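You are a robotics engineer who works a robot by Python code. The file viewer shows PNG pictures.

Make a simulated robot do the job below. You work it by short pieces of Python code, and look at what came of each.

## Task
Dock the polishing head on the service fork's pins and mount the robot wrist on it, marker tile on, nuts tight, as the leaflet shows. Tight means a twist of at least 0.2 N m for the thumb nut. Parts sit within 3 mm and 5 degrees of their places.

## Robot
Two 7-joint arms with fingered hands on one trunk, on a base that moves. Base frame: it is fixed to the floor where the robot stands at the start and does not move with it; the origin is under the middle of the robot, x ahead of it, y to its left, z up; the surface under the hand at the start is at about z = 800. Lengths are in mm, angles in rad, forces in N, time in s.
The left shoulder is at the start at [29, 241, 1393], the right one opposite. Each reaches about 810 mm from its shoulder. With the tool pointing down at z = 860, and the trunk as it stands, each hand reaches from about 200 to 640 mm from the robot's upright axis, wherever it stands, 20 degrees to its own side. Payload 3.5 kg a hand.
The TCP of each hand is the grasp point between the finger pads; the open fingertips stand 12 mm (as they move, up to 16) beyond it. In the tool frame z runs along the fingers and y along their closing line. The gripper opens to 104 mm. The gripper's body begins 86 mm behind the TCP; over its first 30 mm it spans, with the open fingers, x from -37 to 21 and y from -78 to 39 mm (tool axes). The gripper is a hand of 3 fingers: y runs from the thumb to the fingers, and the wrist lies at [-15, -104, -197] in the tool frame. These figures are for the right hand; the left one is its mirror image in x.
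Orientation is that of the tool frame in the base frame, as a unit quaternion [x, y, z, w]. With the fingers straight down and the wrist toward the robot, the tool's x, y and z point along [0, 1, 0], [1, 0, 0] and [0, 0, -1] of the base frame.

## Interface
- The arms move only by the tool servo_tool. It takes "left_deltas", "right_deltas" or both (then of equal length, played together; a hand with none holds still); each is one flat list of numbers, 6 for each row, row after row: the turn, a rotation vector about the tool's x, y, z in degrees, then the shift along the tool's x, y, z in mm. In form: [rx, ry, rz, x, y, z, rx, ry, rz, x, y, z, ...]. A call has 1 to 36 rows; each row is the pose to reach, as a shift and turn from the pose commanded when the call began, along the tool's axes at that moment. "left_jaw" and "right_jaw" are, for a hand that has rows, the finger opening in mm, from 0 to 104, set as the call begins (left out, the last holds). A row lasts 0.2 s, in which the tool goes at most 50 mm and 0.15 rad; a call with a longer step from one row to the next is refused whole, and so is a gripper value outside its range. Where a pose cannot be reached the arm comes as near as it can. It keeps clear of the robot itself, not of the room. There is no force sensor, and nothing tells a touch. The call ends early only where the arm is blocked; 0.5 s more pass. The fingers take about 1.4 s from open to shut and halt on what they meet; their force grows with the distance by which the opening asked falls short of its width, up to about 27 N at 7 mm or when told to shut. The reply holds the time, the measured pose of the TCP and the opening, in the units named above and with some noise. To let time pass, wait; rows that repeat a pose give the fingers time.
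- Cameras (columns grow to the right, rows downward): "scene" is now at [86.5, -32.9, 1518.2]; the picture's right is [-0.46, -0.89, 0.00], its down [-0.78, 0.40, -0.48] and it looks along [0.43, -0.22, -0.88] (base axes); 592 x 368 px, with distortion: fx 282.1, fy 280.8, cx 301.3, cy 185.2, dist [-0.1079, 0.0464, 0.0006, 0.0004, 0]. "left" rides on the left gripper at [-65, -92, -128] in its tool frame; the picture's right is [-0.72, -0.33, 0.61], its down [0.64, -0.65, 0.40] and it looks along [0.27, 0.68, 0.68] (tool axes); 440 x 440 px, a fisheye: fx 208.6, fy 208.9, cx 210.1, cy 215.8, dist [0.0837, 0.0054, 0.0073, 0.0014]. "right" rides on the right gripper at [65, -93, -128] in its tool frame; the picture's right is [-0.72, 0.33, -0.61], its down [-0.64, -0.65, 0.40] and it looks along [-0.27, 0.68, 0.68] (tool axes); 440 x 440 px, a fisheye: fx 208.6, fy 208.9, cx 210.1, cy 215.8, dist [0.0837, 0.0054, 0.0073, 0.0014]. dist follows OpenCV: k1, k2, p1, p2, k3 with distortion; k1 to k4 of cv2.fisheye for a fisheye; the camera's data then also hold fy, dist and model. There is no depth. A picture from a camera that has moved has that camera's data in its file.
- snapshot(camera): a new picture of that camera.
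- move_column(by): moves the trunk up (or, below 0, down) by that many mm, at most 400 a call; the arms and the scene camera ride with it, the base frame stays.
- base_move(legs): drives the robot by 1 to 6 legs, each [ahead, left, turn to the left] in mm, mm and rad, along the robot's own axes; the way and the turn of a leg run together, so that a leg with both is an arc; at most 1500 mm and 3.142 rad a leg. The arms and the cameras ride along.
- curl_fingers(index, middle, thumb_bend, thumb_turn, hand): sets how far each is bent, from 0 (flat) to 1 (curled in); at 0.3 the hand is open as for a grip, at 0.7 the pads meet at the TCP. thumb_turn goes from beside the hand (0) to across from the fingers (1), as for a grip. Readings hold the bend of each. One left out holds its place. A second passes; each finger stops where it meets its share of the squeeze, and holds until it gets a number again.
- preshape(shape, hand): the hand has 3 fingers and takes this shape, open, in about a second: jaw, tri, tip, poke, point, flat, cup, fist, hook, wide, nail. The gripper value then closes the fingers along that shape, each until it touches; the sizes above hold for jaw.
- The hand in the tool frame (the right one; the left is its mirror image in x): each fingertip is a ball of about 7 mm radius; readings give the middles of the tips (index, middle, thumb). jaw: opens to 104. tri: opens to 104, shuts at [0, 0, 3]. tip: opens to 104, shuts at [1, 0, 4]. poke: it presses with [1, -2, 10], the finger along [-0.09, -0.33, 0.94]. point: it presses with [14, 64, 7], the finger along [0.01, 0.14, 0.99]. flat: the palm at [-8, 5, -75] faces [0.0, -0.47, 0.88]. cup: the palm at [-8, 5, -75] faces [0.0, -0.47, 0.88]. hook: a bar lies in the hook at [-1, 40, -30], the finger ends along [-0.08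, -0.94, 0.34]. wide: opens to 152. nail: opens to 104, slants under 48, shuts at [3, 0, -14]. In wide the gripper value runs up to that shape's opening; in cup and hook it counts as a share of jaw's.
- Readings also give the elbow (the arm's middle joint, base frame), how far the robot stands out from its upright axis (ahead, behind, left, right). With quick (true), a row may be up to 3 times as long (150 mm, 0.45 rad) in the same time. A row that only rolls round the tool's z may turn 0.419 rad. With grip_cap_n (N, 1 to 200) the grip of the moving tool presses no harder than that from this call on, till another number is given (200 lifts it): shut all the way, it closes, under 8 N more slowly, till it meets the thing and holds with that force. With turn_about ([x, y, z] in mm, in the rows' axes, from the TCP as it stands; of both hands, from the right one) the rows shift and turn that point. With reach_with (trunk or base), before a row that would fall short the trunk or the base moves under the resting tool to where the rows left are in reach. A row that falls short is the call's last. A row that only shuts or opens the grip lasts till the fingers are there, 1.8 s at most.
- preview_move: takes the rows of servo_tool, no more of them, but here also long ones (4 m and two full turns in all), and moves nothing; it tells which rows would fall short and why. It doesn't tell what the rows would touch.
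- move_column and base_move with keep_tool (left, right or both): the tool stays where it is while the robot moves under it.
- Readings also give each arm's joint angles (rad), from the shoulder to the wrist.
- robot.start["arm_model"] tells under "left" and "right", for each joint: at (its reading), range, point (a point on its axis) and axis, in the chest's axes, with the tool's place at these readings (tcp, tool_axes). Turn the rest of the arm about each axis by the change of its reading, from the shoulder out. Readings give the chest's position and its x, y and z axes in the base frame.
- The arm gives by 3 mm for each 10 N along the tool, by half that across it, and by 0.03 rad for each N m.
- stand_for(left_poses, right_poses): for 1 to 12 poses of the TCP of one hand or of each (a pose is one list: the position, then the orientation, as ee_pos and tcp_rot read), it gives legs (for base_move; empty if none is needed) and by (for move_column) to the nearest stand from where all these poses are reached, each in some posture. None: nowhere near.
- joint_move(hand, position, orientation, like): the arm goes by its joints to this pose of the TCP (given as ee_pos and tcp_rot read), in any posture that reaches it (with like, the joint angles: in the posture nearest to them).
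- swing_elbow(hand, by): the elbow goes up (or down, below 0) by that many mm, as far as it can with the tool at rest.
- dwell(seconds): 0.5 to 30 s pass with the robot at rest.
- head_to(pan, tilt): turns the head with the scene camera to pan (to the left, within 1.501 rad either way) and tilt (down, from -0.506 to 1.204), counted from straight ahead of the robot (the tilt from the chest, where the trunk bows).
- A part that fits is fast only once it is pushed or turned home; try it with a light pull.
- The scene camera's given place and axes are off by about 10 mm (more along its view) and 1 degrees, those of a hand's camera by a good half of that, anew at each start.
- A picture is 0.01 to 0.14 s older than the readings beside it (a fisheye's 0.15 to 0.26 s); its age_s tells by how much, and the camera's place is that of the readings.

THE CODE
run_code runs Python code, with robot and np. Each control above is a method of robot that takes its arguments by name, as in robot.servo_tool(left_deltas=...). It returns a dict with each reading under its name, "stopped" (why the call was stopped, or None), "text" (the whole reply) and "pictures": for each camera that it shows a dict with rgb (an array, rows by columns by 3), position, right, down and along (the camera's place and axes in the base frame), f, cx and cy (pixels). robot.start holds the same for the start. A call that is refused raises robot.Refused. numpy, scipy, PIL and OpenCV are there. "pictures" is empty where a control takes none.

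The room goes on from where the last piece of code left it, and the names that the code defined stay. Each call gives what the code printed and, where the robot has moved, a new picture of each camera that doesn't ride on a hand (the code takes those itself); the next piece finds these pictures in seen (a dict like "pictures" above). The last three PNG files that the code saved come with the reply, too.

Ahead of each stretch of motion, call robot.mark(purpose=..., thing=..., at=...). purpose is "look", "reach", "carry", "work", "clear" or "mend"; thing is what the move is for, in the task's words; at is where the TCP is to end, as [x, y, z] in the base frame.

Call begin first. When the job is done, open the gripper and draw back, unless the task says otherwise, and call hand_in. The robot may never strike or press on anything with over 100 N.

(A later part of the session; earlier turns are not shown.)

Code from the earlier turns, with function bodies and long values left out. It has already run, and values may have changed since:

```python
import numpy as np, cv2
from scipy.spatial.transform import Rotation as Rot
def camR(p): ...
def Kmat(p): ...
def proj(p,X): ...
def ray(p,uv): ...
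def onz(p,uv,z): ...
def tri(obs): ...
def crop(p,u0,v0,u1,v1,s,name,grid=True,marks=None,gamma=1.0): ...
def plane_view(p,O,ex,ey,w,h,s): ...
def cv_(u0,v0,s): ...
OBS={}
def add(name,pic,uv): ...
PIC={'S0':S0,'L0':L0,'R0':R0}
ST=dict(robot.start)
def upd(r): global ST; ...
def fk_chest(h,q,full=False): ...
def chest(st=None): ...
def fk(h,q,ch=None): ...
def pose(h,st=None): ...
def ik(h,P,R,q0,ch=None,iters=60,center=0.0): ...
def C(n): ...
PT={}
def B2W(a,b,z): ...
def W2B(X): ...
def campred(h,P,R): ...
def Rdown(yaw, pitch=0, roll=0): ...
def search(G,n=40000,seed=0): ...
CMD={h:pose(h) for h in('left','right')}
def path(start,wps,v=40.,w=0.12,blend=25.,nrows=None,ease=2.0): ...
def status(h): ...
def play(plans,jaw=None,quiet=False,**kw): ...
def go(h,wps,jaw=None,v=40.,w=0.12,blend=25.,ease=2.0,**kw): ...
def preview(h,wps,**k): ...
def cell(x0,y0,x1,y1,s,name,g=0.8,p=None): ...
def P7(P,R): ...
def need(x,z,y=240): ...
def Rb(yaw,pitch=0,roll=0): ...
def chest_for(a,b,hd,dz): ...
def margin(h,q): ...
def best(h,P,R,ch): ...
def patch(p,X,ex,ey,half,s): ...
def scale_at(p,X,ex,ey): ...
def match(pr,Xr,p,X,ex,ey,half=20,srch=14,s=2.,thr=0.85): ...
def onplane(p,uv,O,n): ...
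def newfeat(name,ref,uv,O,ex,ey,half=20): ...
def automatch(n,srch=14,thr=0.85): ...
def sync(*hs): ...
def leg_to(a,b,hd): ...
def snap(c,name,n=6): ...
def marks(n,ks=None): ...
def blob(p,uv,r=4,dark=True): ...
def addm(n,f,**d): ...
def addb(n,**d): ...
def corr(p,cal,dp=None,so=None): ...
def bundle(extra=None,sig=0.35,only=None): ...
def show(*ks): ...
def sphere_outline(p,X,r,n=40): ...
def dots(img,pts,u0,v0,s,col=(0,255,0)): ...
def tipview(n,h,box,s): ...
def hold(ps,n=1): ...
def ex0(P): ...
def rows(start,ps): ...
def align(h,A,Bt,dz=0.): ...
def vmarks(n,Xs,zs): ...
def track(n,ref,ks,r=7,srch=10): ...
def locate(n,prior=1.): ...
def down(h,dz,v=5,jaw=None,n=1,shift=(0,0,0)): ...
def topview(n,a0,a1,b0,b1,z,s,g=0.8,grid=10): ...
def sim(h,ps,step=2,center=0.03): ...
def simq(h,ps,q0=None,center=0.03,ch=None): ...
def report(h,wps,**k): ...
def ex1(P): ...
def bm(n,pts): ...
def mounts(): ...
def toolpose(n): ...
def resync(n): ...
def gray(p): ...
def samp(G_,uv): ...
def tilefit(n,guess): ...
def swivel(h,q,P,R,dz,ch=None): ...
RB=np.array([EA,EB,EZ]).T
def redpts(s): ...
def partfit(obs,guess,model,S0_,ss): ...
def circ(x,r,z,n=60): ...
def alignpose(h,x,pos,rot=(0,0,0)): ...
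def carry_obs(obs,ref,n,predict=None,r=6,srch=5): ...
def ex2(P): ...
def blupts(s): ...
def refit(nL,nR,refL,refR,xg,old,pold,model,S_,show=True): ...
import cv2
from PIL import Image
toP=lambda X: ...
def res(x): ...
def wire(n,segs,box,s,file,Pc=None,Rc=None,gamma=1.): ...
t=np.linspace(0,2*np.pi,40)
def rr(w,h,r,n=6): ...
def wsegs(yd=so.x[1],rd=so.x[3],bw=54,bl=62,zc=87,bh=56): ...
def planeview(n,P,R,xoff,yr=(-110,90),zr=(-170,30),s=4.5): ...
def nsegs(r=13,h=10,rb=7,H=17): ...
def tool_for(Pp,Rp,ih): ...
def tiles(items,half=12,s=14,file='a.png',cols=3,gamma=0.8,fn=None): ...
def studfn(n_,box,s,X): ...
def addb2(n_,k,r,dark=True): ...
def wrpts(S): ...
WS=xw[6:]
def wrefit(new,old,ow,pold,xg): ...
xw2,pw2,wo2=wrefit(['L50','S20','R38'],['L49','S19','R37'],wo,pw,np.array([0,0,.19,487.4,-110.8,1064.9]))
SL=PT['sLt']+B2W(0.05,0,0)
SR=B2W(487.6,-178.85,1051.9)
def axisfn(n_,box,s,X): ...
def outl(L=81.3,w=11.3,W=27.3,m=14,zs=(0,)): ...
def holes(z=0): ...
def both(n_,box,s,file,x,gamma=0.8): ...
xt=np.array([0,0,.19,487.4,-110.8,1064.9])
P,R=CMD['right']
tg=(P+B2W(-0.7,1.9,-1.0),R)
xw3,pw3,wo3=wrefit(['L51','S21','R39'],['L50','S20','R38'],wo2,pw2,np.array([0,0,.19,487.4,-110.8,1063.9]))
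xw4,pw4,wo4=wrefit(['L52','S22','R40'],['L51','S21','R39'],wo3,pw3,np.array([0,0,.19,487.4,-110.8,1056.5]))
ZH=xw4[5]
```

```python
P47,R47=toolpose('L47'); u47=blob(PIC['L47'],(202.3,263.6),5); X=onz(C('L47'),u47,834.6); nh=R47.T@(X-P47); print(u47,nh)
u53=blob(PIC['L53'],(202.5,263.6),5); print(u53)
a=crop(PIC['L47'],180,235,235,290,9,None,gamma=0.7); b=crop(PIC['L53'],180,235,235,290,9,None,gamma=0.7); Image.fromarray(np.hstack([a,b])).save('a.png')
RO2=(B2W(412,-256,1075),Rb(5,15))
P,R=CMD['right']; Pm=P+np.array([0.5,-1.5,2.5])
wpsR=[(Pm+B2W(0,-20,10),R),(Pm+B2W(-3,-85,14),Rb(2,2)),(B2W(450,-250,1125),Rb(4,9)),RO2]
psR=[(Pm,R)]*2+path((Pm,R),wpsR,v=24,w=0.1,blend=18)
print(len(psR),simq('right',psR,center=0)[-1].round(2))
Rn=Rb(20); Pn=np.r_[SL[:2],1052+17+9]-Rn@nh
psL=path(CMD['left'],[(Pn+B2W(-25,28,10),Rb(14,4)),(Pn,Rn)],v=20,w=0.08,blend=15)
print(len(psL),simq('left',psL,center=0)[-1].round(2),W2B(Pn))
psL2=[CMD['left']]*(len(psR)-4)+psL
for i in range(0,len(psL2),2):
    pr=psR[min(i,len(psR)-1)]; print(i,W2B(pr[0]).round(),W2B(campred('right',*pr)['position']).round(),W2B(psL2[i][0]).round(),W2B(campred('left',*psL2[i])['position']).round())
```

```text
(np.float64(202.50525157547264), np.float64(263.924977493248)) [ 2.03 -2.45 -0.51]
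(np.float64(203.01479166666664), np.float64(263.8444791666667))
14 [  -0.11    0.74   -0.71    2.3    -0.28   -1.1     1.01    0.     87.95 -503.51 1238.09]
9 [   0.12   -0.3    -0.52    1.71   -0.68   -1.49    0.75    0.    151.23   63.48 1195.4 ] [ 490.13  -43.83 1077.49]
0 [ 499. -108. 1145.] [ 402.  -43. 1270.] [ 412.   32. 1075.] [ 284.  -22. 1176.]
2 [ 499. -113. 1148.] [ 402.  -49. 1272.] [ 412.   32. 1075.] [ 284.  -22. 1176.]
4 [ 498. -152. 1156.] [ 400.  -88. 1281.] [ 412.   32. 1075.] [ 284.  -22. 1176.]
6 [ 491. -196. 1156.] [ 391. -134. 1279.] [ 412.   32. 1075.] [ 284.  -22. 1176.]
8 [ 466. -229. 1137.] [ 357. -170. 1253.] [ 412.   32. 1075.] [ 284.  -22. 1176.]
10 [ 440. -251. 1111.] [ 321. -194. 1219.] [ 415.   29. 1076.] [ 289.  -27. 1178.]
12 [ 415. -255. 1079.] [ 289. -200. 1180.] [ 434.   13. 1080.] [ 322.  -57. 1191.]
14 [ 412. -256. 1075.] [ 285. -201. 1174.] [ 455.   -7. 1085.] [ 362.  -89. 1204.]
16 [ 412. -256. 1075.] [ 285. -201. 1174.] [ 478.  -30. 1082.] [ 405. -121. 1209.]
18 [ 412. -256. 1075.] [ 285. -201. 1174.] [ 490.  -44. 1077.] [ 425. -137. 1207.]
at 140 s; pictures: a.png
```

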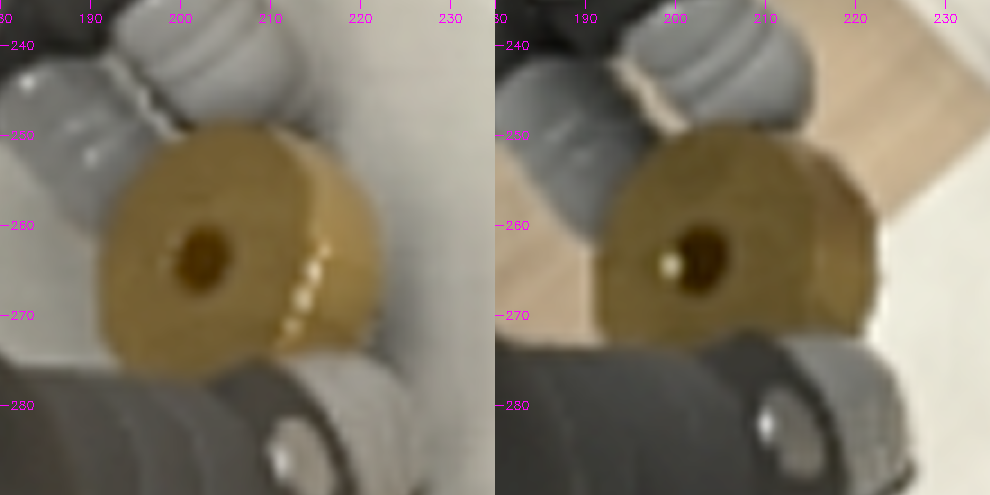

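```python
robot.mark(purpose='clear',thing='robot wrist',at=list(map(float,RO2[0])))
Rn=Rb(8); Pn=np.r_[SL[:2],1052+17+8]-Rn@nh
psL=path(CMD['left'],[(Pn+B2W(-22,28,10),Rb(6,4)),(Pn,Rn)],v=20,w=0.08,blend=15)
r=play({'right':psR},{'right':104})
robot.mark(purpose='carry',thing='thumb nut',at=list(map(float,Pn+[0,0,-10])))
snap('left','L54'); snap('right','R42'); snap('scene','S24')
for n_ in ['L54','R42','S24']:
    print(n_,automatch(n_,srch=8)); locate(n_,2)
crop(PIC['L54'],200,20,400,240,4.5,'a.png',gamma=0.8); crop(PIC['R42'],0,0,440,440,2,'b.png',gamma=0.8)
```

```text
right t 143.4 P [ 360.5 -326.2 1075.3] bench [ 413.02 -256.49 1075.3 ] err [ 0.91 -0.66  0.3 ] rot err [ 0.05  0.03 -0.01] w 97.3 q [-0.1   0.75 -0.72  2.3  -0.28 -1.1   1.02] chest [  58.7  -85.8 1474.8] stopped None
L54 23
L54 23 med 0.09 max 0.47 [ 0.07  0.01 -0.04] [-0.44  1.05 -1.25]
R42 14
R42 14 med 0.06 max 0.20 [ 0.   -0.07 -0.02] [ 0.17 -0.31  0.3 ]
S24 38
S24 38 med 0.05 max 0.16 [-0.01 -0.01 -0.  ] [-0.14 -0.1  -0.14]
at 146 s; pictures: scene, a.png, b.png
```

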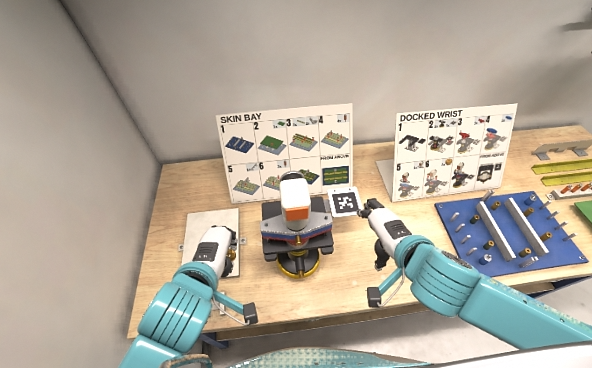

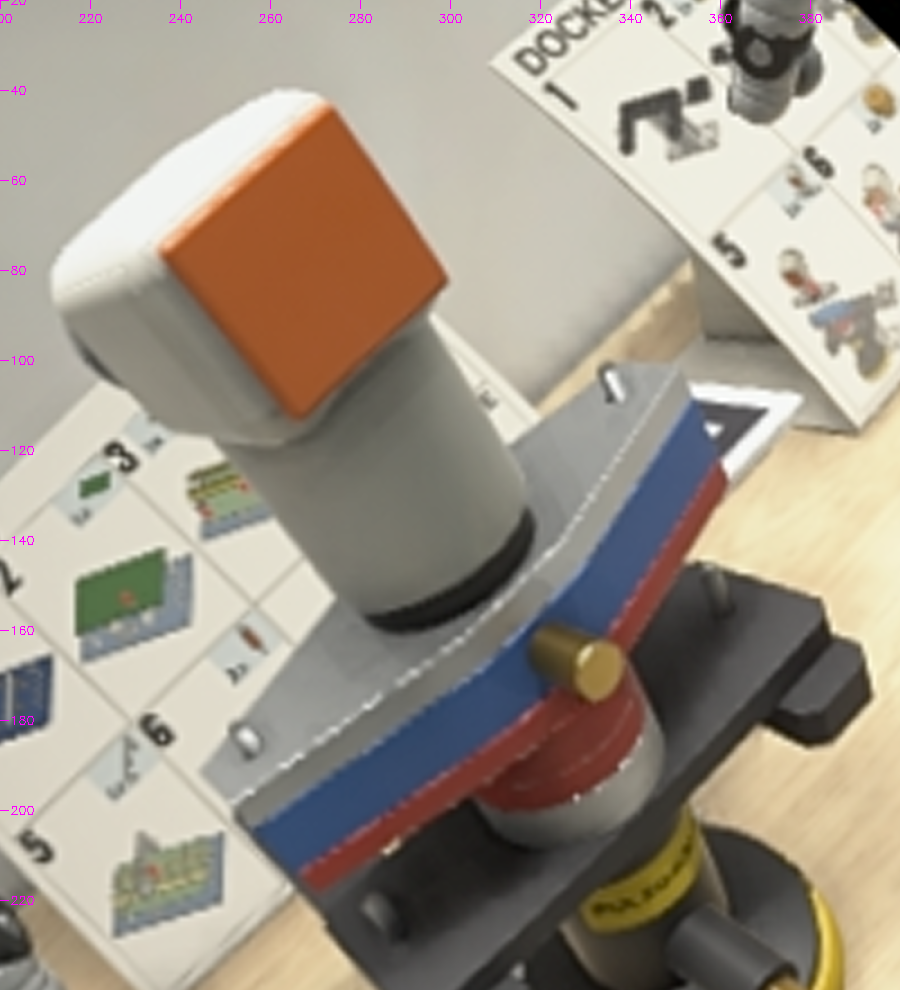

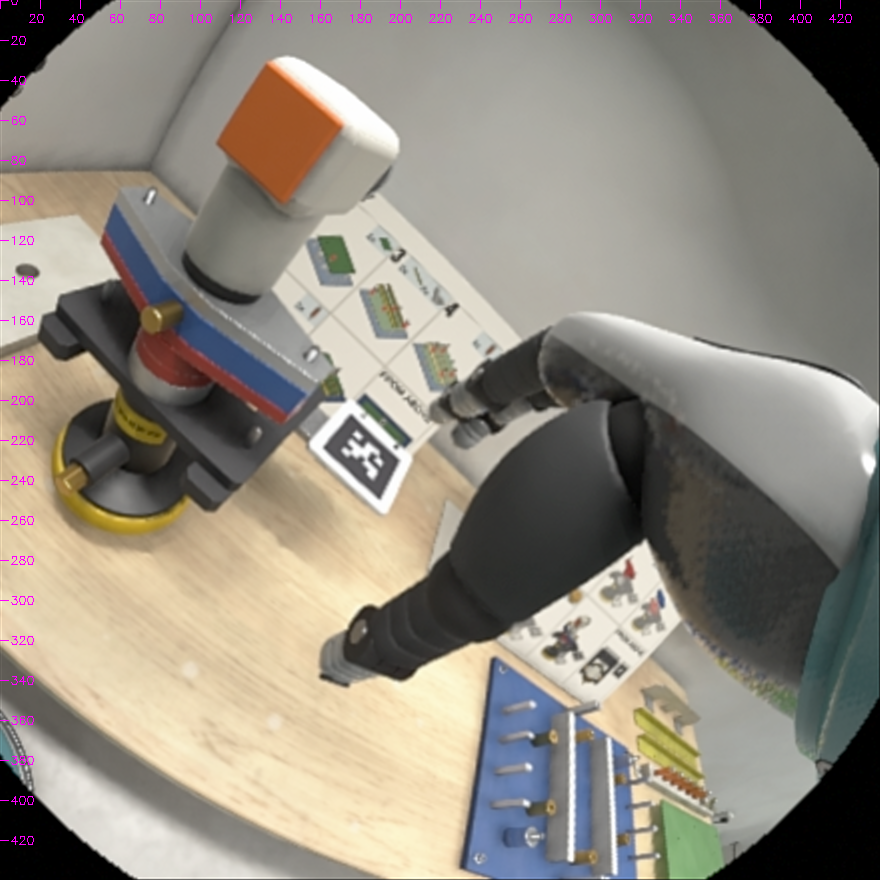

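```python
print(ST['right_fingertips'],ST['right_bend'],ST['right_gripper_width'])
def studfn(n_,box,s,X):
    S=[np.c_[3*np.cos(t),3*np.sin(t),0*t-0.7],np.c_[3.5*np.cos(t),3.5*np.sin(t),0*t-9.0]]
    return wire(n_,S,box,s,None,X+[0,0,0],np.eye(3),gamma=0.8)
tiles([('L54',SL),('R42',SL),('S24',SL),('L54',SR),('R42',SR),('S24',SR)],half=11,s=16,fn=studfn)
A=PIC['L49']['rgb'].astype(float); B_=PIC['L54']['rgb'].astype(float)
Image.fromarray(cv2.resize(np.clip(128+2*(A-B_)[60:300,220:420],0,255).astype(np.uint8),None,fx=4,fy=4,interpolation=cv2.INTER_CUBIC)).save('b.png')
```

```text
[[6.3, 57.7, 3.0], [-10.6, 57.9, 4.0], [0.4, -59.2, 0.7]] [0.3, 0.3, 0.35, 0.97] 97.3
at 146 s; pictures: a.png, b.png
```

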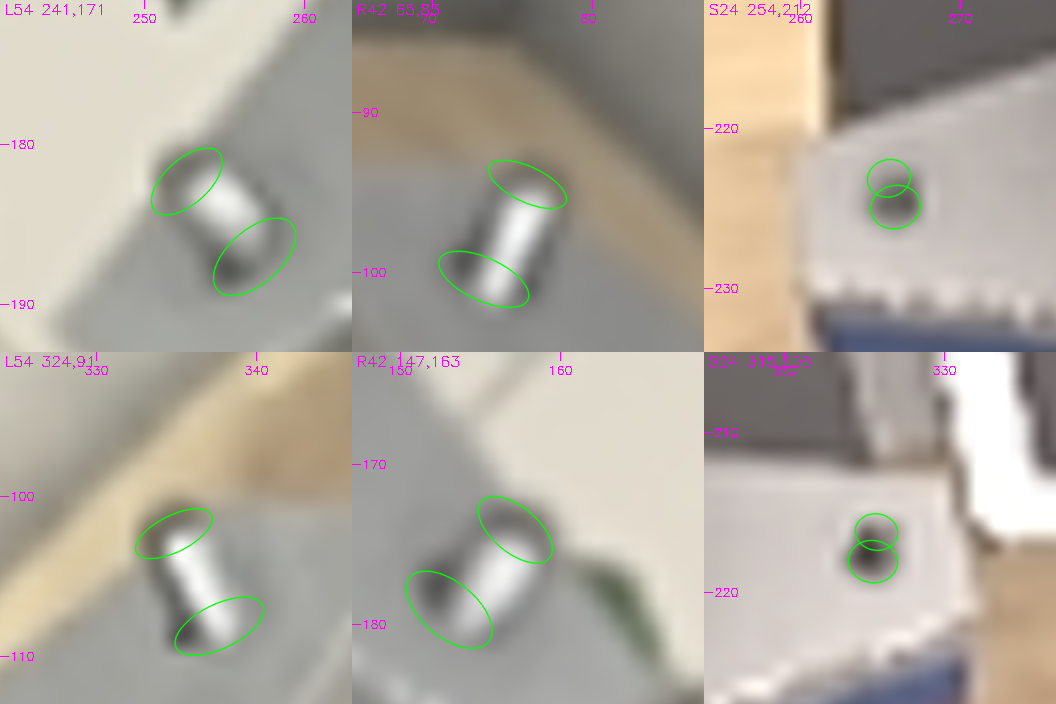

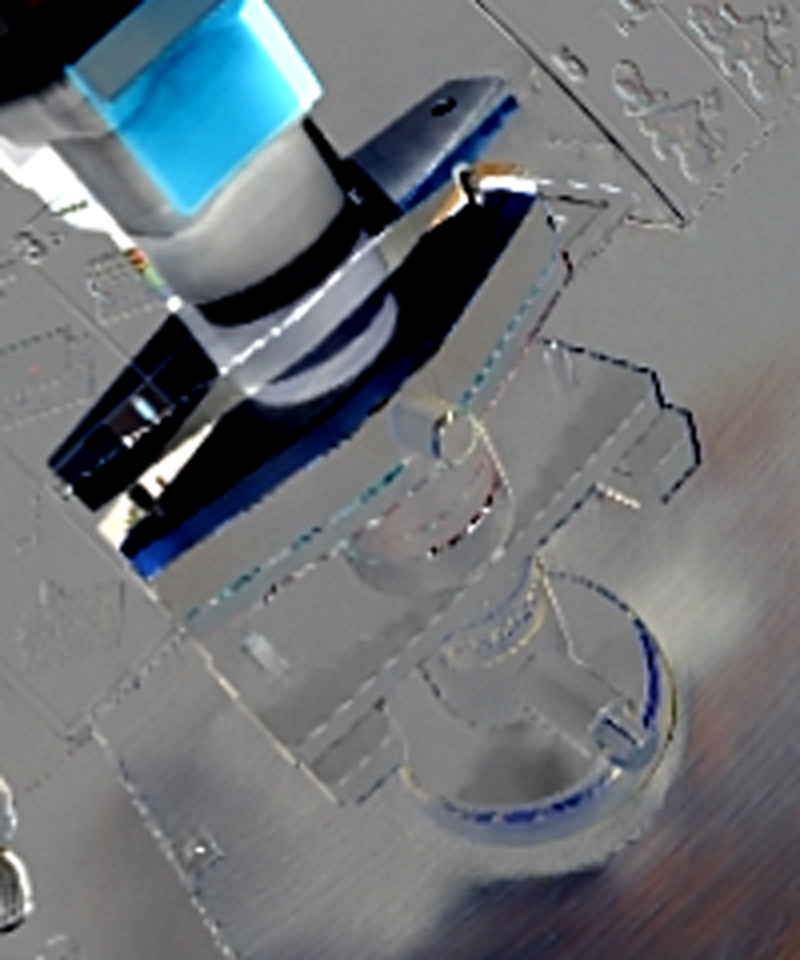

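```python
XL,e=tri([(C('L54'),(252.6,182.25)),(C('R42'),(76.2,94.6))]); print(W2B(XL),e)
XR,e=tri([(C('L54'),(334.7,102.3)),(C('R42'),(157.3,174.2))]); print(W2B(XR),e)
r=play({'left':hold(psL,2)})
snap('left','L55'); snap('right','R43'); snap('scene','S25')
for n_ in ['L55','R43','S25']:
    print(n_,automatch(n_,srch=8)); locate(n_,2)
print(ST['left_fingertips'])
crop(PIC['L55'],0,0,440,440,2,'a.png',gamma=0.8); crop(PIC['R43'],20,0,180,140,6,'b.png',gamma=0.8); crop(PIC['S25'],200,140,360,280,6,'c.png',gamma=0.8)
```

```text
[ 487.56  -42.8  1051.22] [[-0.0, -0.0], [-0.0, 0.0]]
[ 487.95 -178.98 1051.05] [[0.0, 0.0], [0.0, -0.0]]
left t 150.1 P [ 473.4 -133.4 1077.1] bench [ 489.62  -46.61 1077.1 ] err [-0.6  -2.1   0.61] rot err [ 0.    0.16 -0.13] w 19.2 q [ 0.33  0.03 -0.8   1.78 -0.26 -1.59  0.9 ] chest [  58.8  -85.8 1475.1] stopped None
L55 10
L55 10 med 0.04 max 0.11 [ 0.09  0.04 -0.04] [-0.46  0.86 -0.12]
R43 13
R43 13 med 0.07 max 0.21 [-0.   -0.07 -0.03] [ 0.23 -0.17  0.22]
S25 37
S25 37 med 0.05 max 0.16 [-0.01 -0.01 -0.  ] [-0.14 -0.09 -0.17]
[[-5.4, 14.6, 4.2], [11.0, 15.0, 4.2], [-1.0, -20.0, 3.4]]
at 153 s; pictures: scene, a.png, b.png, c.png
```

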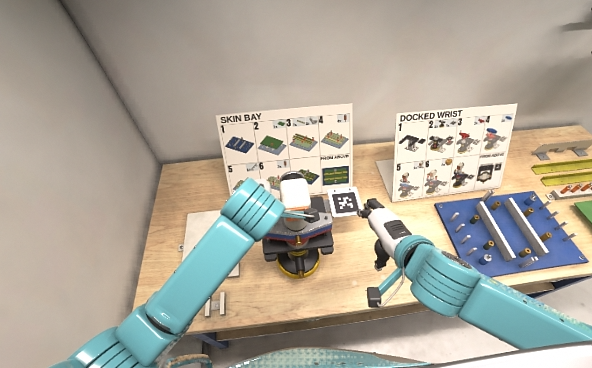

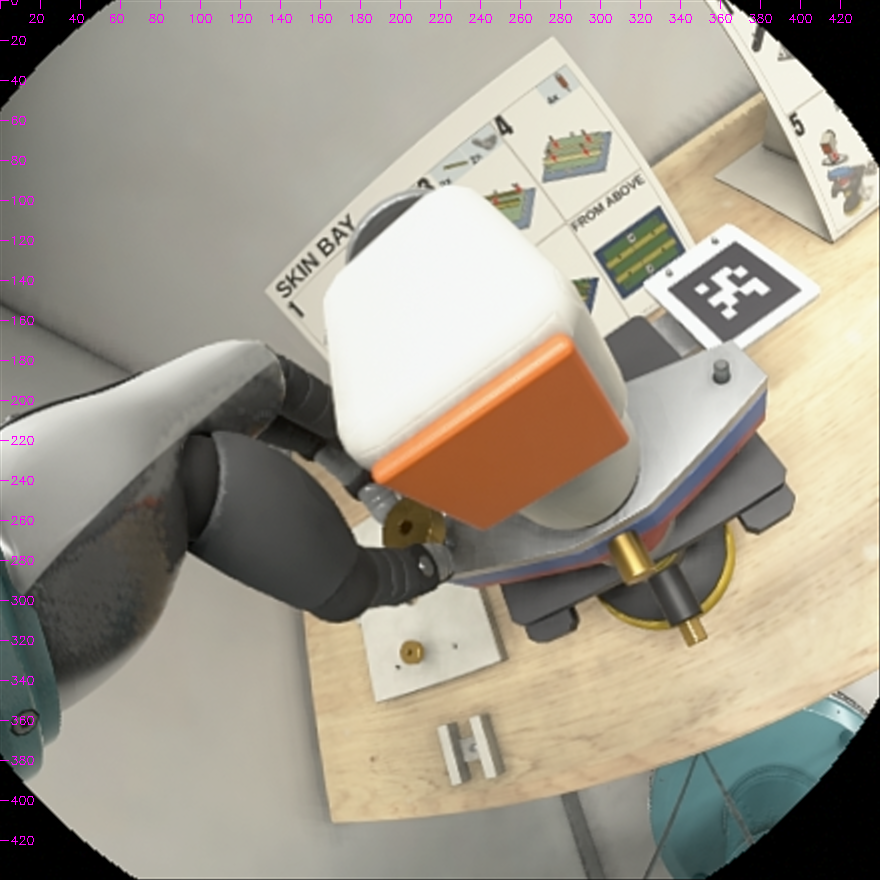

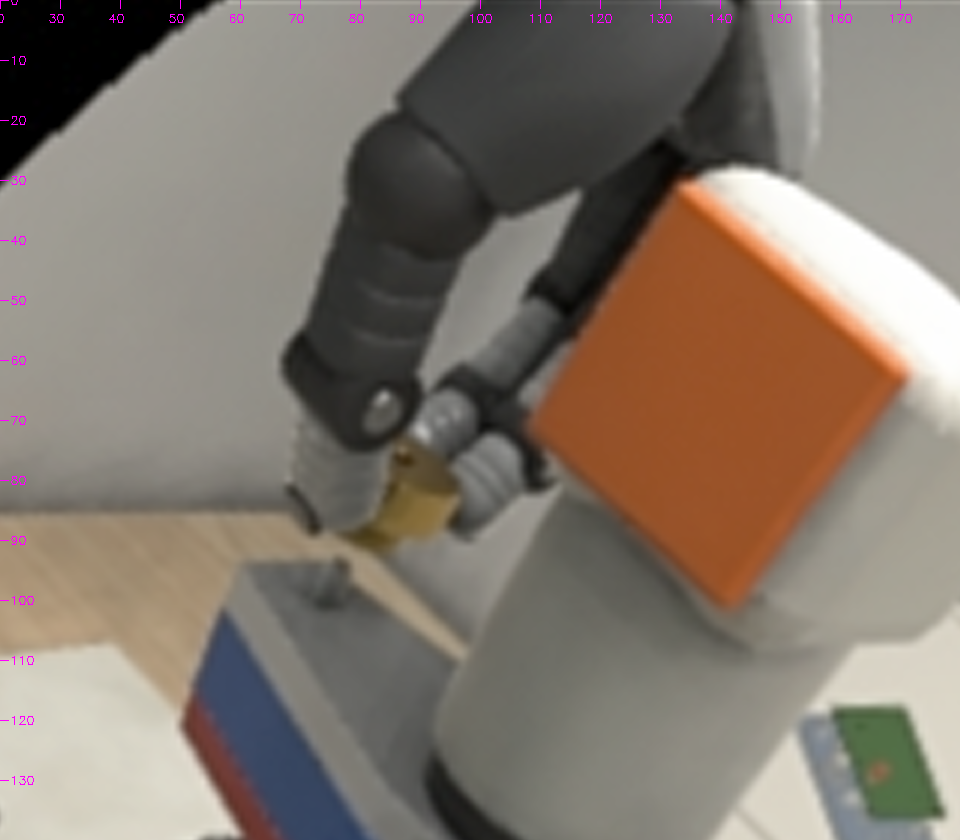

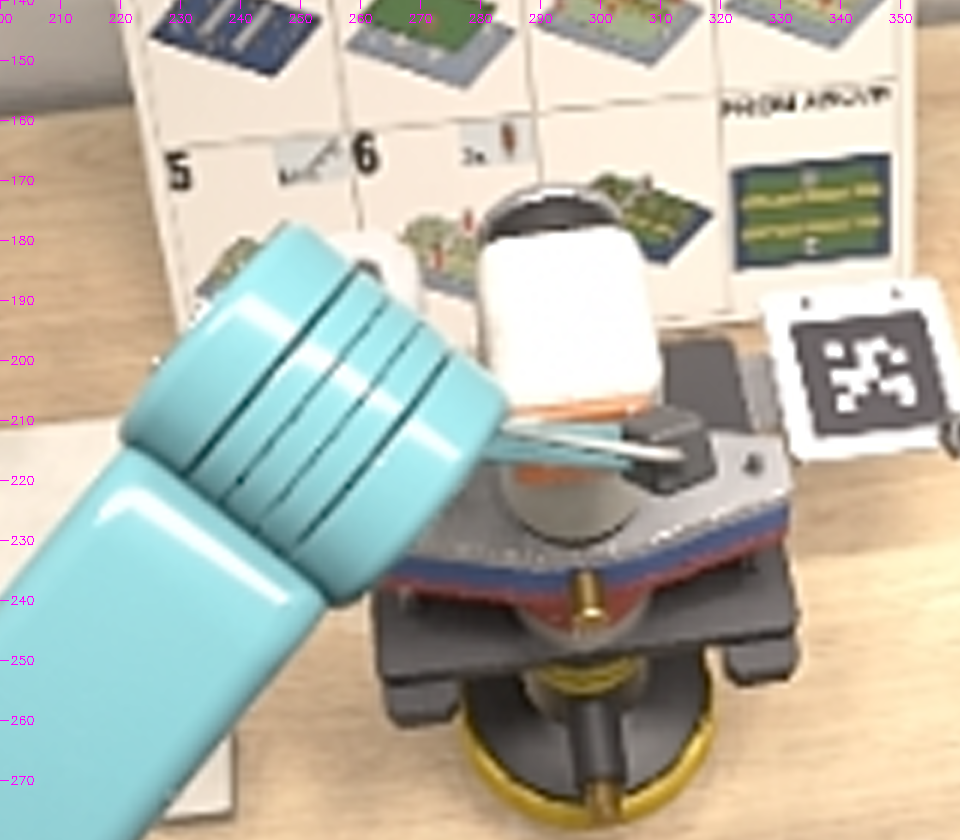

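```python
uL=blob(PIC['L55'],(203,263.8),5); uR=blob(PIC['R43'],(87.3,76.5),2.5); print(uL,uR)
Xn,e=tri([(C('L55'),uL),(C('R43'),uR)]); print(W2B(Xn),e)
P55,R55=toolpose('L55'); print(W2B(P55),W2B(P55+R55@nh),np.degrees(Rot.from_matrix(R55@CMD['left'][1].T).as_rotvec()))
SL=B2W(487.45,-42.8,1051.9); SR=B2W(487.9,-178.95,1051.8)
def nutsegs(Xn,Rn=np.eye(3)): return [Xn+np.array(g)@Rn.T for g in nsegs(13,10,7.3,17)]
def studsegs(X): return [X+np.c_[3*np.cos(t),3*np.sin(t),0*t-0.7],X+np.c_[3.5*np.cos(t),3.5*np.sin(t),0*t-9.0]]
a=wire('R43',nutsegs(Xn)+studsegs(SL),(62,62,107,107),18,'a.png',np.zeros(3),np.eye(3),gamma=0.7)
b=crop(PIC['R43'],62,62,107,107,18,'b.png',gamma=0.7)
c=wire('L55',nutsegs(Xn)+studsegs(SL)+studsegs(SR),(180,235,240,295),14,'c.png',np.zeros(3),np.eye(3),gamma=0.7)
print(proj(C('L55'),SR+[0,0,0]))
```

```text
(np.float64(202.83243508084274), np.float64(263.56050955414014)) (np.float64(87.36732026143791), np.float64(76.6318082788671))
[ 487.25  -45.18 1077.38] [[0.5, -0.7], [-0.5, -0.4]]
[ 488.86  -46.5  1077.87] [ 486.15  -44.83 1078.38] [-0.1   0.18 -0.04]
[359.56 182.62]
at 153 s; pictures: a.png, b.png, c.png
```

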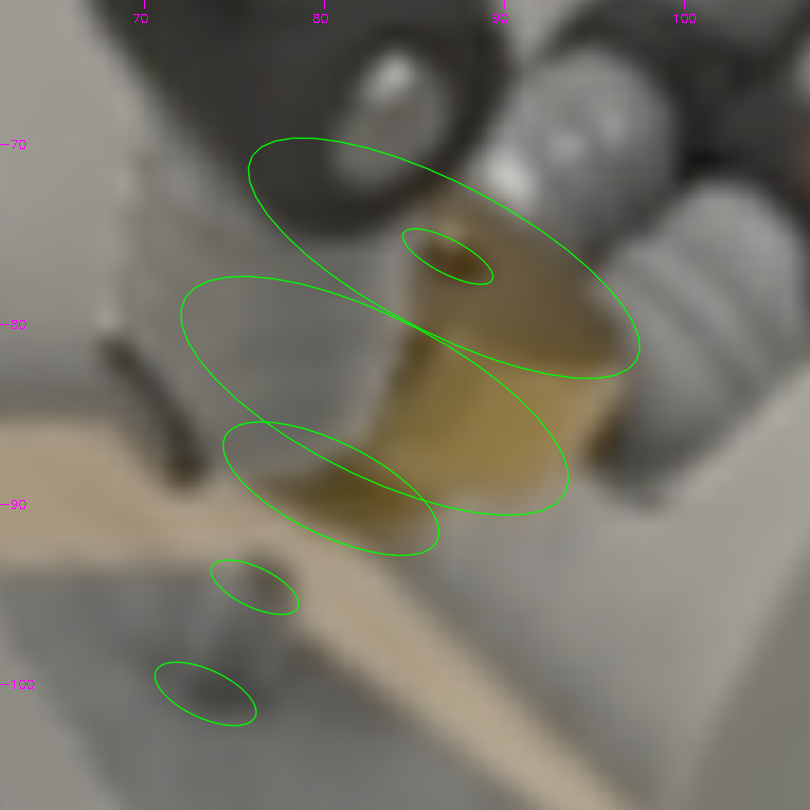

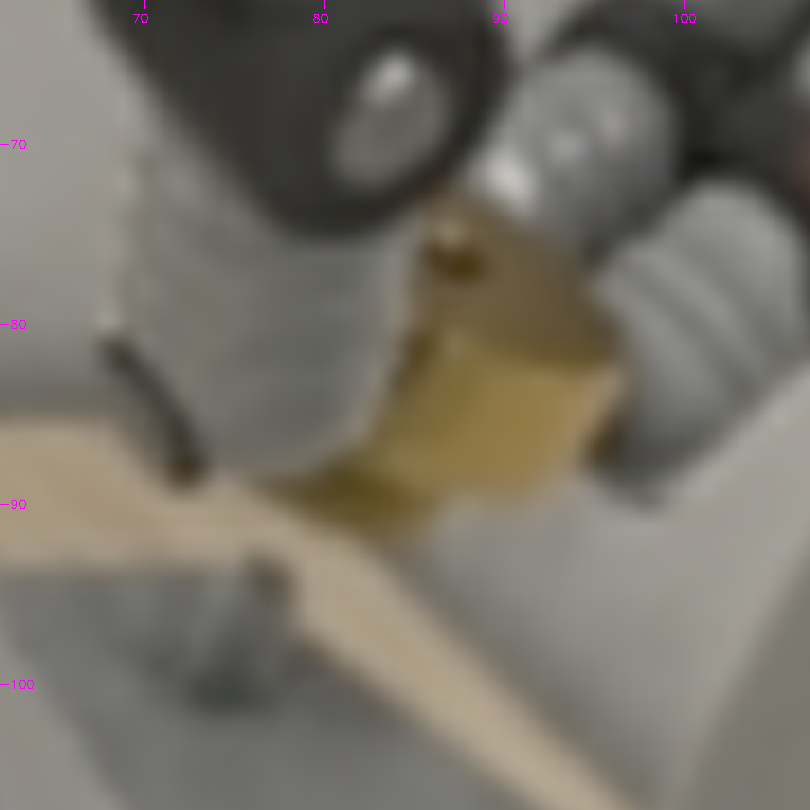

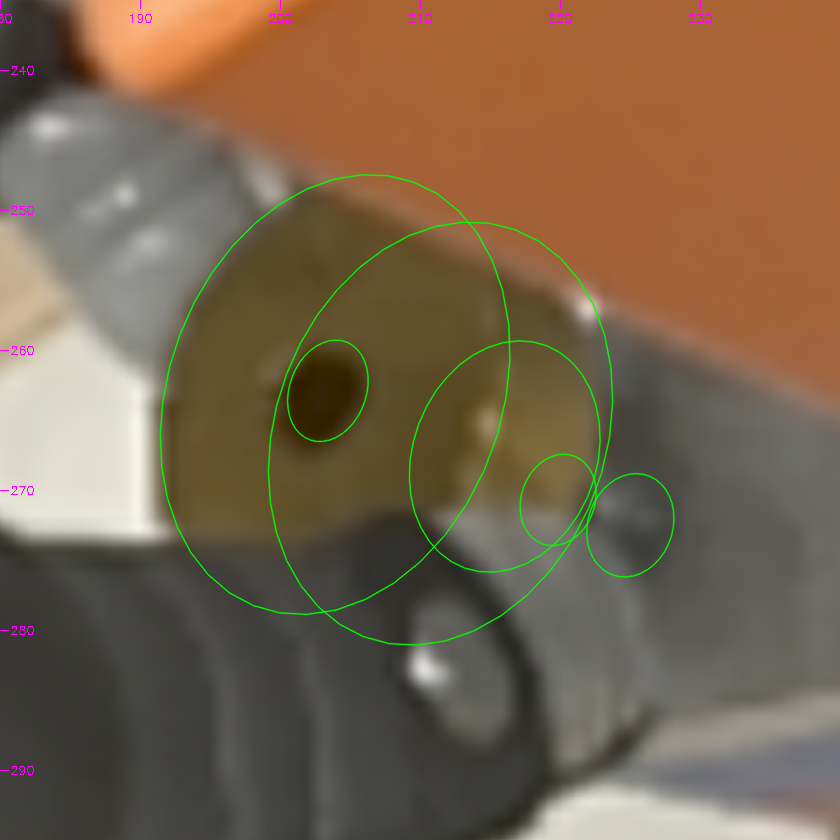

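```python
m=wrpts(WS); Rq=RB@Rot.from_euler('z',0.19,degrees=True).as_matrix(); Pq=B2W(487.6,-110.85,1043.0)
OC={k:Pq+Rq@np.array(m[k]) for k in('TL','TR','BL','BR')}
tiles([(n_,OC[k]) for n_ in('L54','R42','L55') for k in('TL','TR','BL','BR')],half=9,s=14,cols=4,file='a.png')
tiles([('L55',PT[k]) for k in('tg1','tg2','tg3','tg4')]+[('R43',PT[k]) for k in('tg1','tg2','tg3','tg4')]+[('L55',SR),('L55',PT['nut1']),('R43',PT['spot1']),('R43',PT['spot2'])],half=9,s=14,cols=4,file='b.png')
```

```text
at 153 s; pictures: a.png, b.png
```

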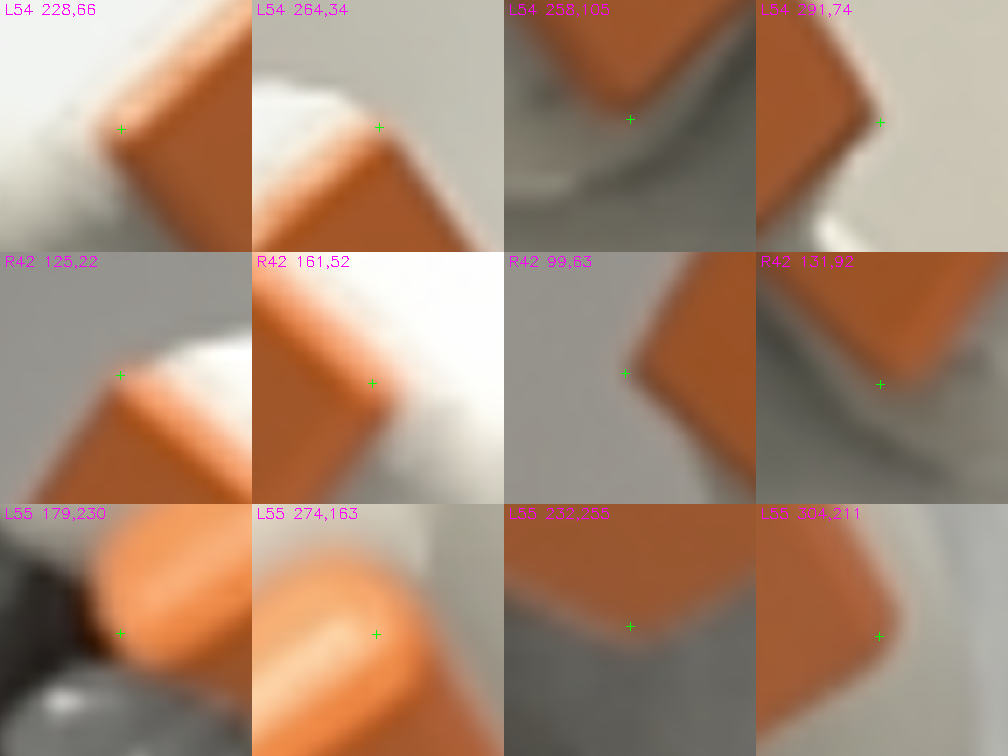

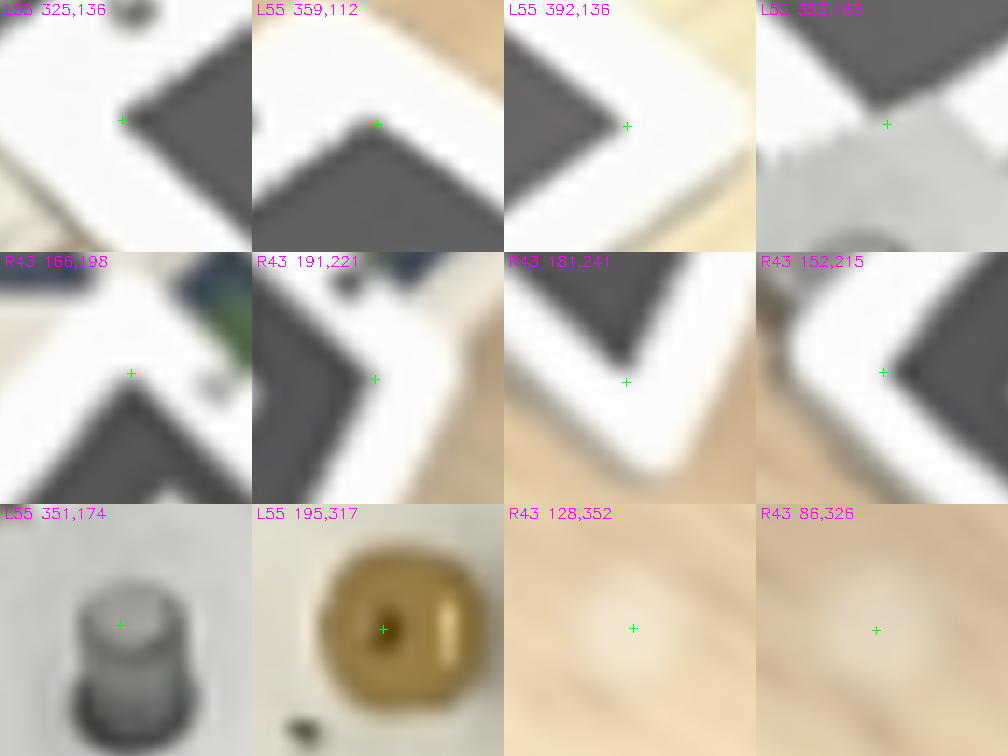

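```python
OBS['s3L']=[('L54',(252.6,182.25)),('R42',(76.2,94.6)),('R43',(76.2,94.6))]
OBS['s3R']=[('L54',(334.7,102.3)),('R42',(157.3,174.2)),('L55',(360.55,182.45))]
PT['s3L']=XL.copy(); PT['s3R']=XR.copy()
track('R43','R42',['s3R'],r=5,srch=3)
addb2('L55','nut1',2.5)
OBS['nA0']=[('L55',uL),('R43',(87.25,76.3))]; PT['nA0']=Xn.copy()
def ex3(P):
    o=ex2(P)
    o+=[(P['s3L'][2]-P['s3R'][2])/0.3,(np.linalg.norm(P['s3L']-P['s3R'])-136.15)/0.2]
    return o
bundle(ex3,only=['L54','R42','L55','R43','S24','S25'])
show('s3L','s3R','nA0','sLt','sRt','nut1')
P55,R55=toolpose('L55'); print(W2B(P55),W2B(P55+R55@nh))
```

```text
L55 nut1 [0.27 0.15]
scene [-0.55 -0.34  0.41] [4.51 0.83 7.84] sd [0.05 0.05 0.05] [0.6  0.88 0.91]
left [-0.56 -0.14 -0.03] [ 7.22 -3.37  2.95] sd [0.04 0.04 0.04] [0.63 0.46 0.68]
right [ 0.24 -0.28 -0.12] [2.84 4.15 8.43] sd [0.04 0.04 0.04] [0.66 0.58 0.65]
stands [(np.float64(0.04), array([ 0.48, -1.  ])), (np.float64(0.06), array([ 0.22, -0.39])), (np.float64(-0.0), array([-0.,  0.]))]
L54 25 rms 0.12 [0.06 0.04 0.04] [-0.25  0.27 -0.62] []
L55 13 rms 0.17 [ 0.05 -0.   -0.  ] [ 0.15  0.77 -0.34] []
R42 16 rms 0.10 [ 0.02 -0.05  0.03] [ 0.51 -0.    0.28] []
R43 16 rms 0.17 [ 0.02 -0.05  0.04] [0.33 0.13 0.36] []
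S24 38 rms 0.06 [-0.01 -0.    0.01] [ 0.04  0.02 -0.03] []
S25 37 rms 0.06 [-0.01 -0.    0.02] [ 0.03  0.02 -0.04] []
s3L [ 487.29  -42.68 1052.12] | s3R [ 487.89 -178.84 1052.07] | nA0 [ 486.78  -44.98 1078.61] | sLt [ 487.4   -42.3  1052.27] | sRt [ 487.55 -178.69 1052.04] | nut1 [499.39 156.59 834.82] | 
[ 489.54  -46.5  1077.68] [ 486.84  -44.83 1078.19]
at 153 s; pictures: none, as the robot has not moved
```

```python
SL=PT['s3L']+[0,0,0.7]; SR=PT['s3R']+[0,0,0.7]
Xn=(PT['nA0']+P55+R55@nh)/2
a=wire('R43',nutsegs(Xn)+studsegs(SL),(62,62,107,107),12,None,np.zeros(3),np.eye(3),gamma=0.7)
d=SL-Xn; d[2]=-6.3; print(W2B(d))
P,R=CMD['left']
r=play({'left':hold(path(CMD['left'],[(P+d,R)],nrows=3,ease=1),2)})
snap('left','L56'); snap('right','R44')
def reg(n_,ref,ks):
    automatch(n_,srch=6); track(n_,ref,ks,r=5,srch=4); locate(n_,2)
reg('L56','L55',['s3R','nut1']); reg('R44','R43',['s3R'])
uL=blob(PIC['L56'],(203,263.8),5); P56,R56=toolpose('L56'); Xp=P56+R56@nh
uR=blob(PIC['R44'],tuple(proj(C('R44'),Xp)+[0,0.3]),2.5); uR=(uR[0]-0.1,uR[1]-0.3)
Xn,e=tri([(C('L56'),uL),(C('R44'),uR)]); print(W2B(Xn),e,W2B(Xp),W2B(SL))
b=wire('R44',nutsegs(Xn)+studsegs(SL),(62,62,107,107),12,None,np.zeros(3),np.eye(3),gamma=0.7)
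Image.fromarray(np.hstack([a,b])).save('a.png')
crop(PIC['R44'],62,66,107,111,18,'b.png',gamma=0.7)
```

```text
[ 0.48  2.23 -6.3 ]
left t 156.0 P [ 474.1 -128.8 1070.3] bench [ 489.49  -41.95 1070.3 ] err [-0.78  0.4   0.11] rot err [-0.16  0.17 -0.13] w 18.5 q [ 0.32  0.04 -0.8   1.76 -0.26 -1.56  0.91] chest [  58.7  -85.8 1475.1] stopped None
L56 10 med 0.06 max 0.28 [-0.09  0.09 -0.07] [ 0.83  0.09 -0.19]
R44 14 med 0.09 max 0.13 [ 0.03 -0.02  0.02] [0.82 0.07 0.42]
[ 487.43  -41.98 1071.93] [[0.3, -0.4], [-0.3, -0.2]] [ 487.53  -42.03 1071.45] [ 487.29  -42.68 1052.82]
at 158 s; pictures: scene, a.png, b.png
```

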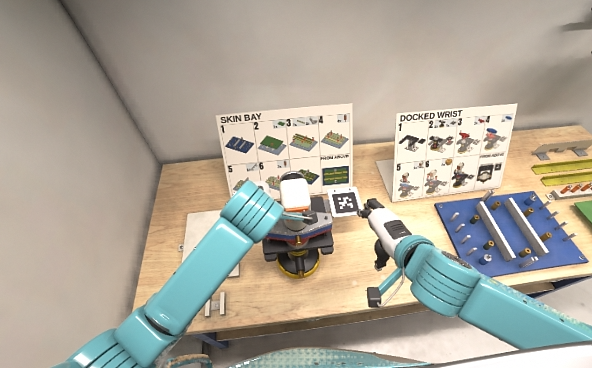

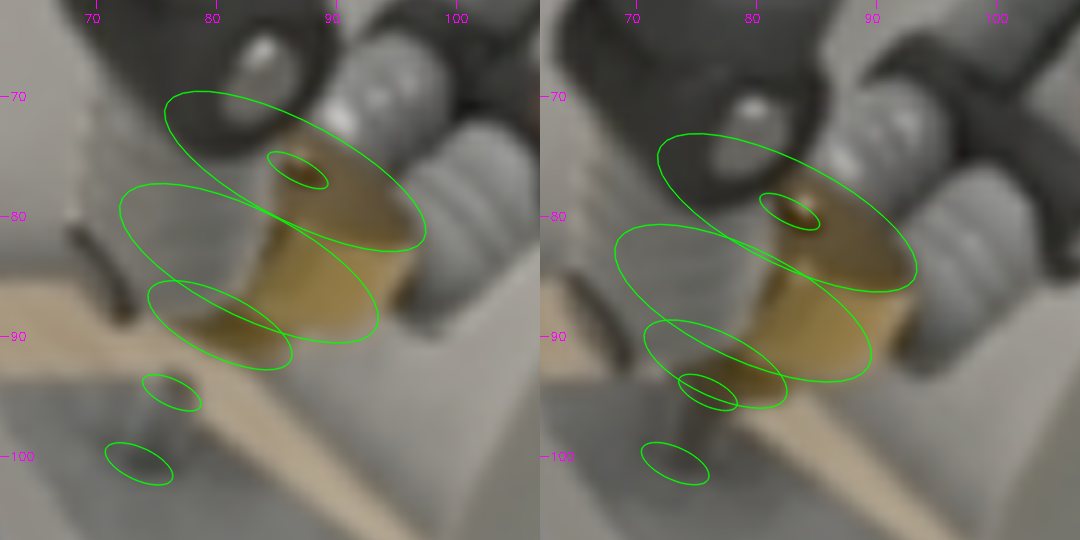

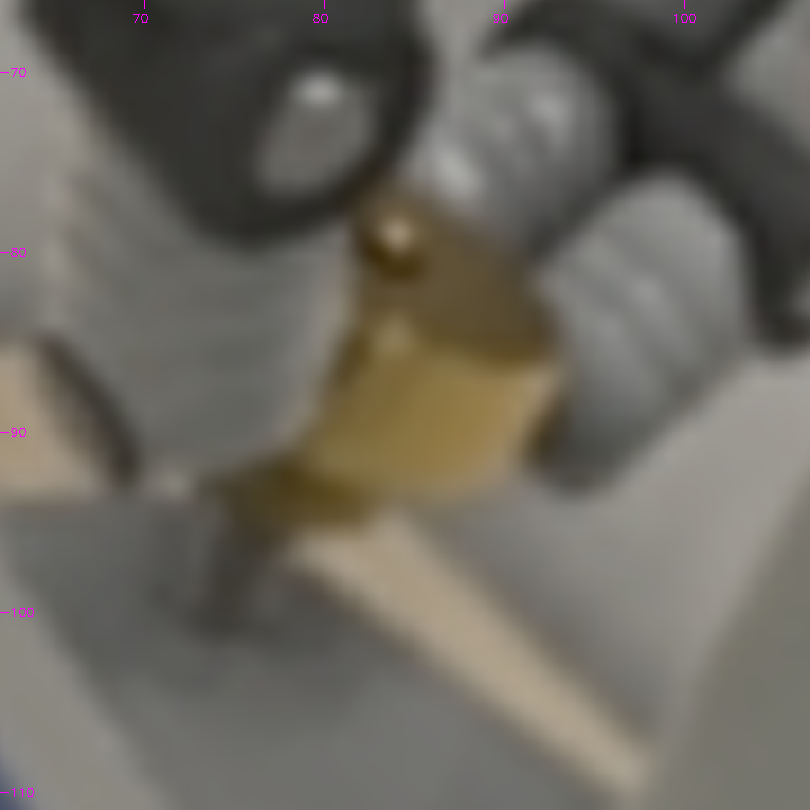

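```python
r=down('left',5,v=2,n=2,shift=B2W(-0.2,-0.3,0))
def nutlook(nl,nr,rl,rr_,S=None,file='a.png'):
    S=SL if S is None else S
    snap('left',nl); snap('right',nr); reg(nl,rl,['s3R','nut1']); reg(nr,rr_,['s3R'])
    uL=blob(PIC[nl],(203,263.8),5); Pp,Rp=toolpose(nl); Xp=Pp+Rp@nh
    uR=blob(PIC[nr],tuple(proj(C(nr),Xp)+[0,0.3]),2.5); uR=(uR[0]-0.1,uR[1]-0.3)
    Xn,e=tri([(C(nl),uL),(C(nr),uR)]); print('uL',np.round(uL,2),'nut',W2B(Xn-S),e,'by tool',W2B(Xp-S),'tool',W2B(Pp))
    uv=np.round(proj(C(nr),S)).astype(int); box=(uv[0]-16,uv[1]-28,uv[0]+29,uv[1]+17)
    b=wire(nr,nutsegs(Xn)+studsegs(S),box,12,None,np.zeros(3),np.eye(3),gamma=0.7); a=crop(PIC[nr],*box,12,None,gamma=0.7)
    c=crop(PIC[nl],180,235,240,295,9,None,gamma=0.7)
    Image.fromarray(np.hstack([a,b,c])).save(file); return Xn
Xn=nutlook('L57','R45','L56','R44')
```

```text
left t 161.4 P [ 474.6 -131.9 1064.2] bench [ 490.54  -44.91 1064.2 ] err [-0.03 -2.44 -0.99] rot err [-0.08  0.08 -0.13] w 17.8 q [ 0.31  0.04 -0.8   1.75 -0.27 -1.55  0.92] chest [  58.6  -86.1 1475.1] stopped None
L57 7 med 0.10 max 0.21 [-0.01 -0.03  0.01] [0.85 0.75 0.59]
R45 14 med 0.08 max 0.15 [ 0.03 -0.01  0.02] [ 0.88 -0.03  0.53]
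uL [203.7  264.08] nut [-0.61 -1.4  13.49] [[0.5, -0.6], [-0.4, -0.3]] by tool [-0.04 -0.37 13.33] tool [ 489.95  -44.72 1065.65]
at 163 s; pictures: scene, a.png
```

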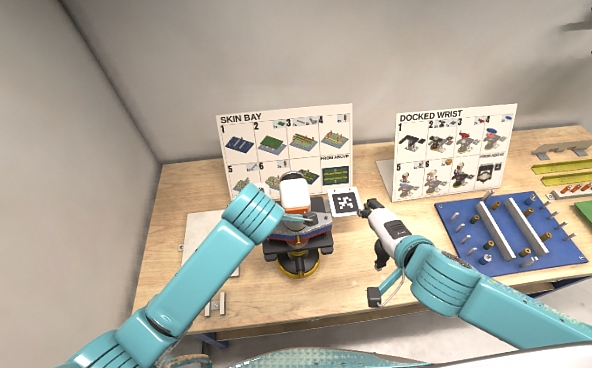

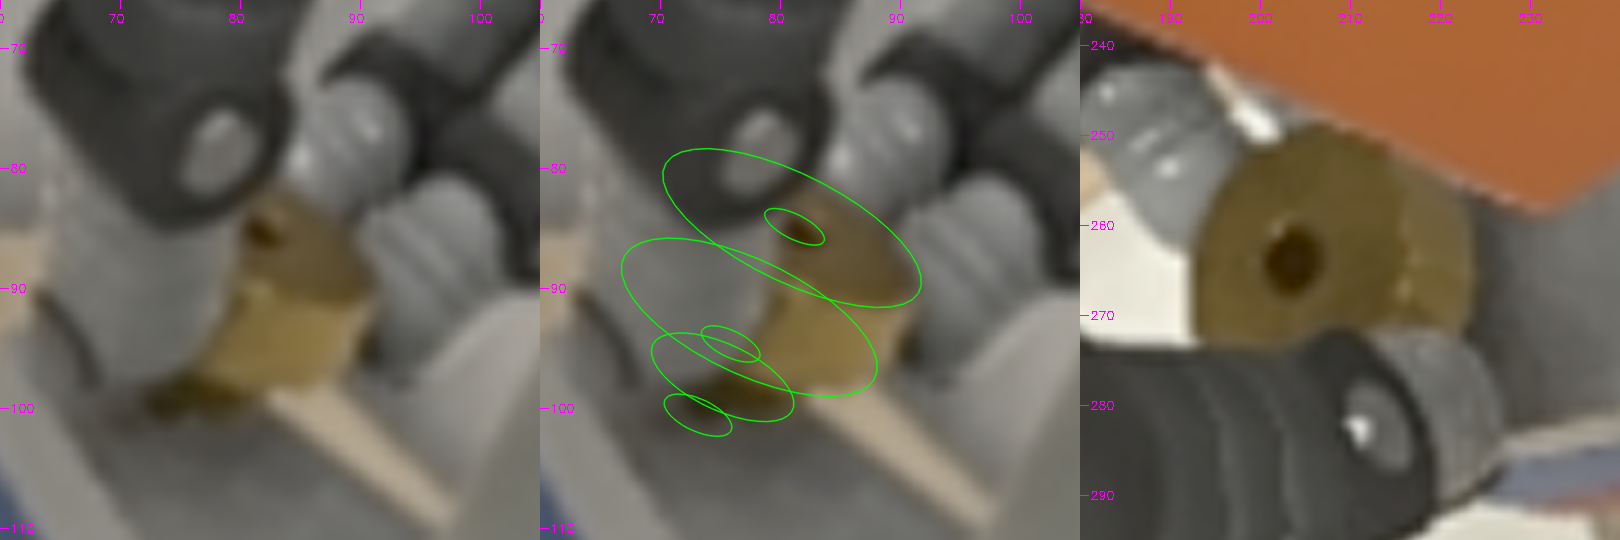

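```python
r=down('left',3,v=1.5,n=2,shift=B2W(0.1,0.6,0))
Xn=nutlook('L58','R46','L57','R45')
```

```text
left t 166.7 P [ 473.4 -130.7 1064.9] bench [ 489.14  -43.95 1064.9 ] err [-1.43 -1.82  2.71] rot err [-0.41 -0.07 -0.13] w 18.3 q [ 0.31  0.04 -0.8   1.75 -0.27 -1.54  0.92] chest [  58.2  -86.3 1475.2] stopped None
L58 7 med 0.11 max 0.27 [-0.08  0.04 -0.  ] [0.51 1.22 0.45]
R46 14 med 0.08 max 0.18 [ 0.04 -0.01  0.02] [ 0.91 -0.05  0.53]
uL [203.25 263.92] nut [-0.71 -1.05 13.63] [[0.1, -0.2], [-0.1, -0.1]] by tool [ 0.17 -0.3  12.72] tool [ 490.16  -44.65 1065.04]
at 169 s; pictures: scene, a.png
```

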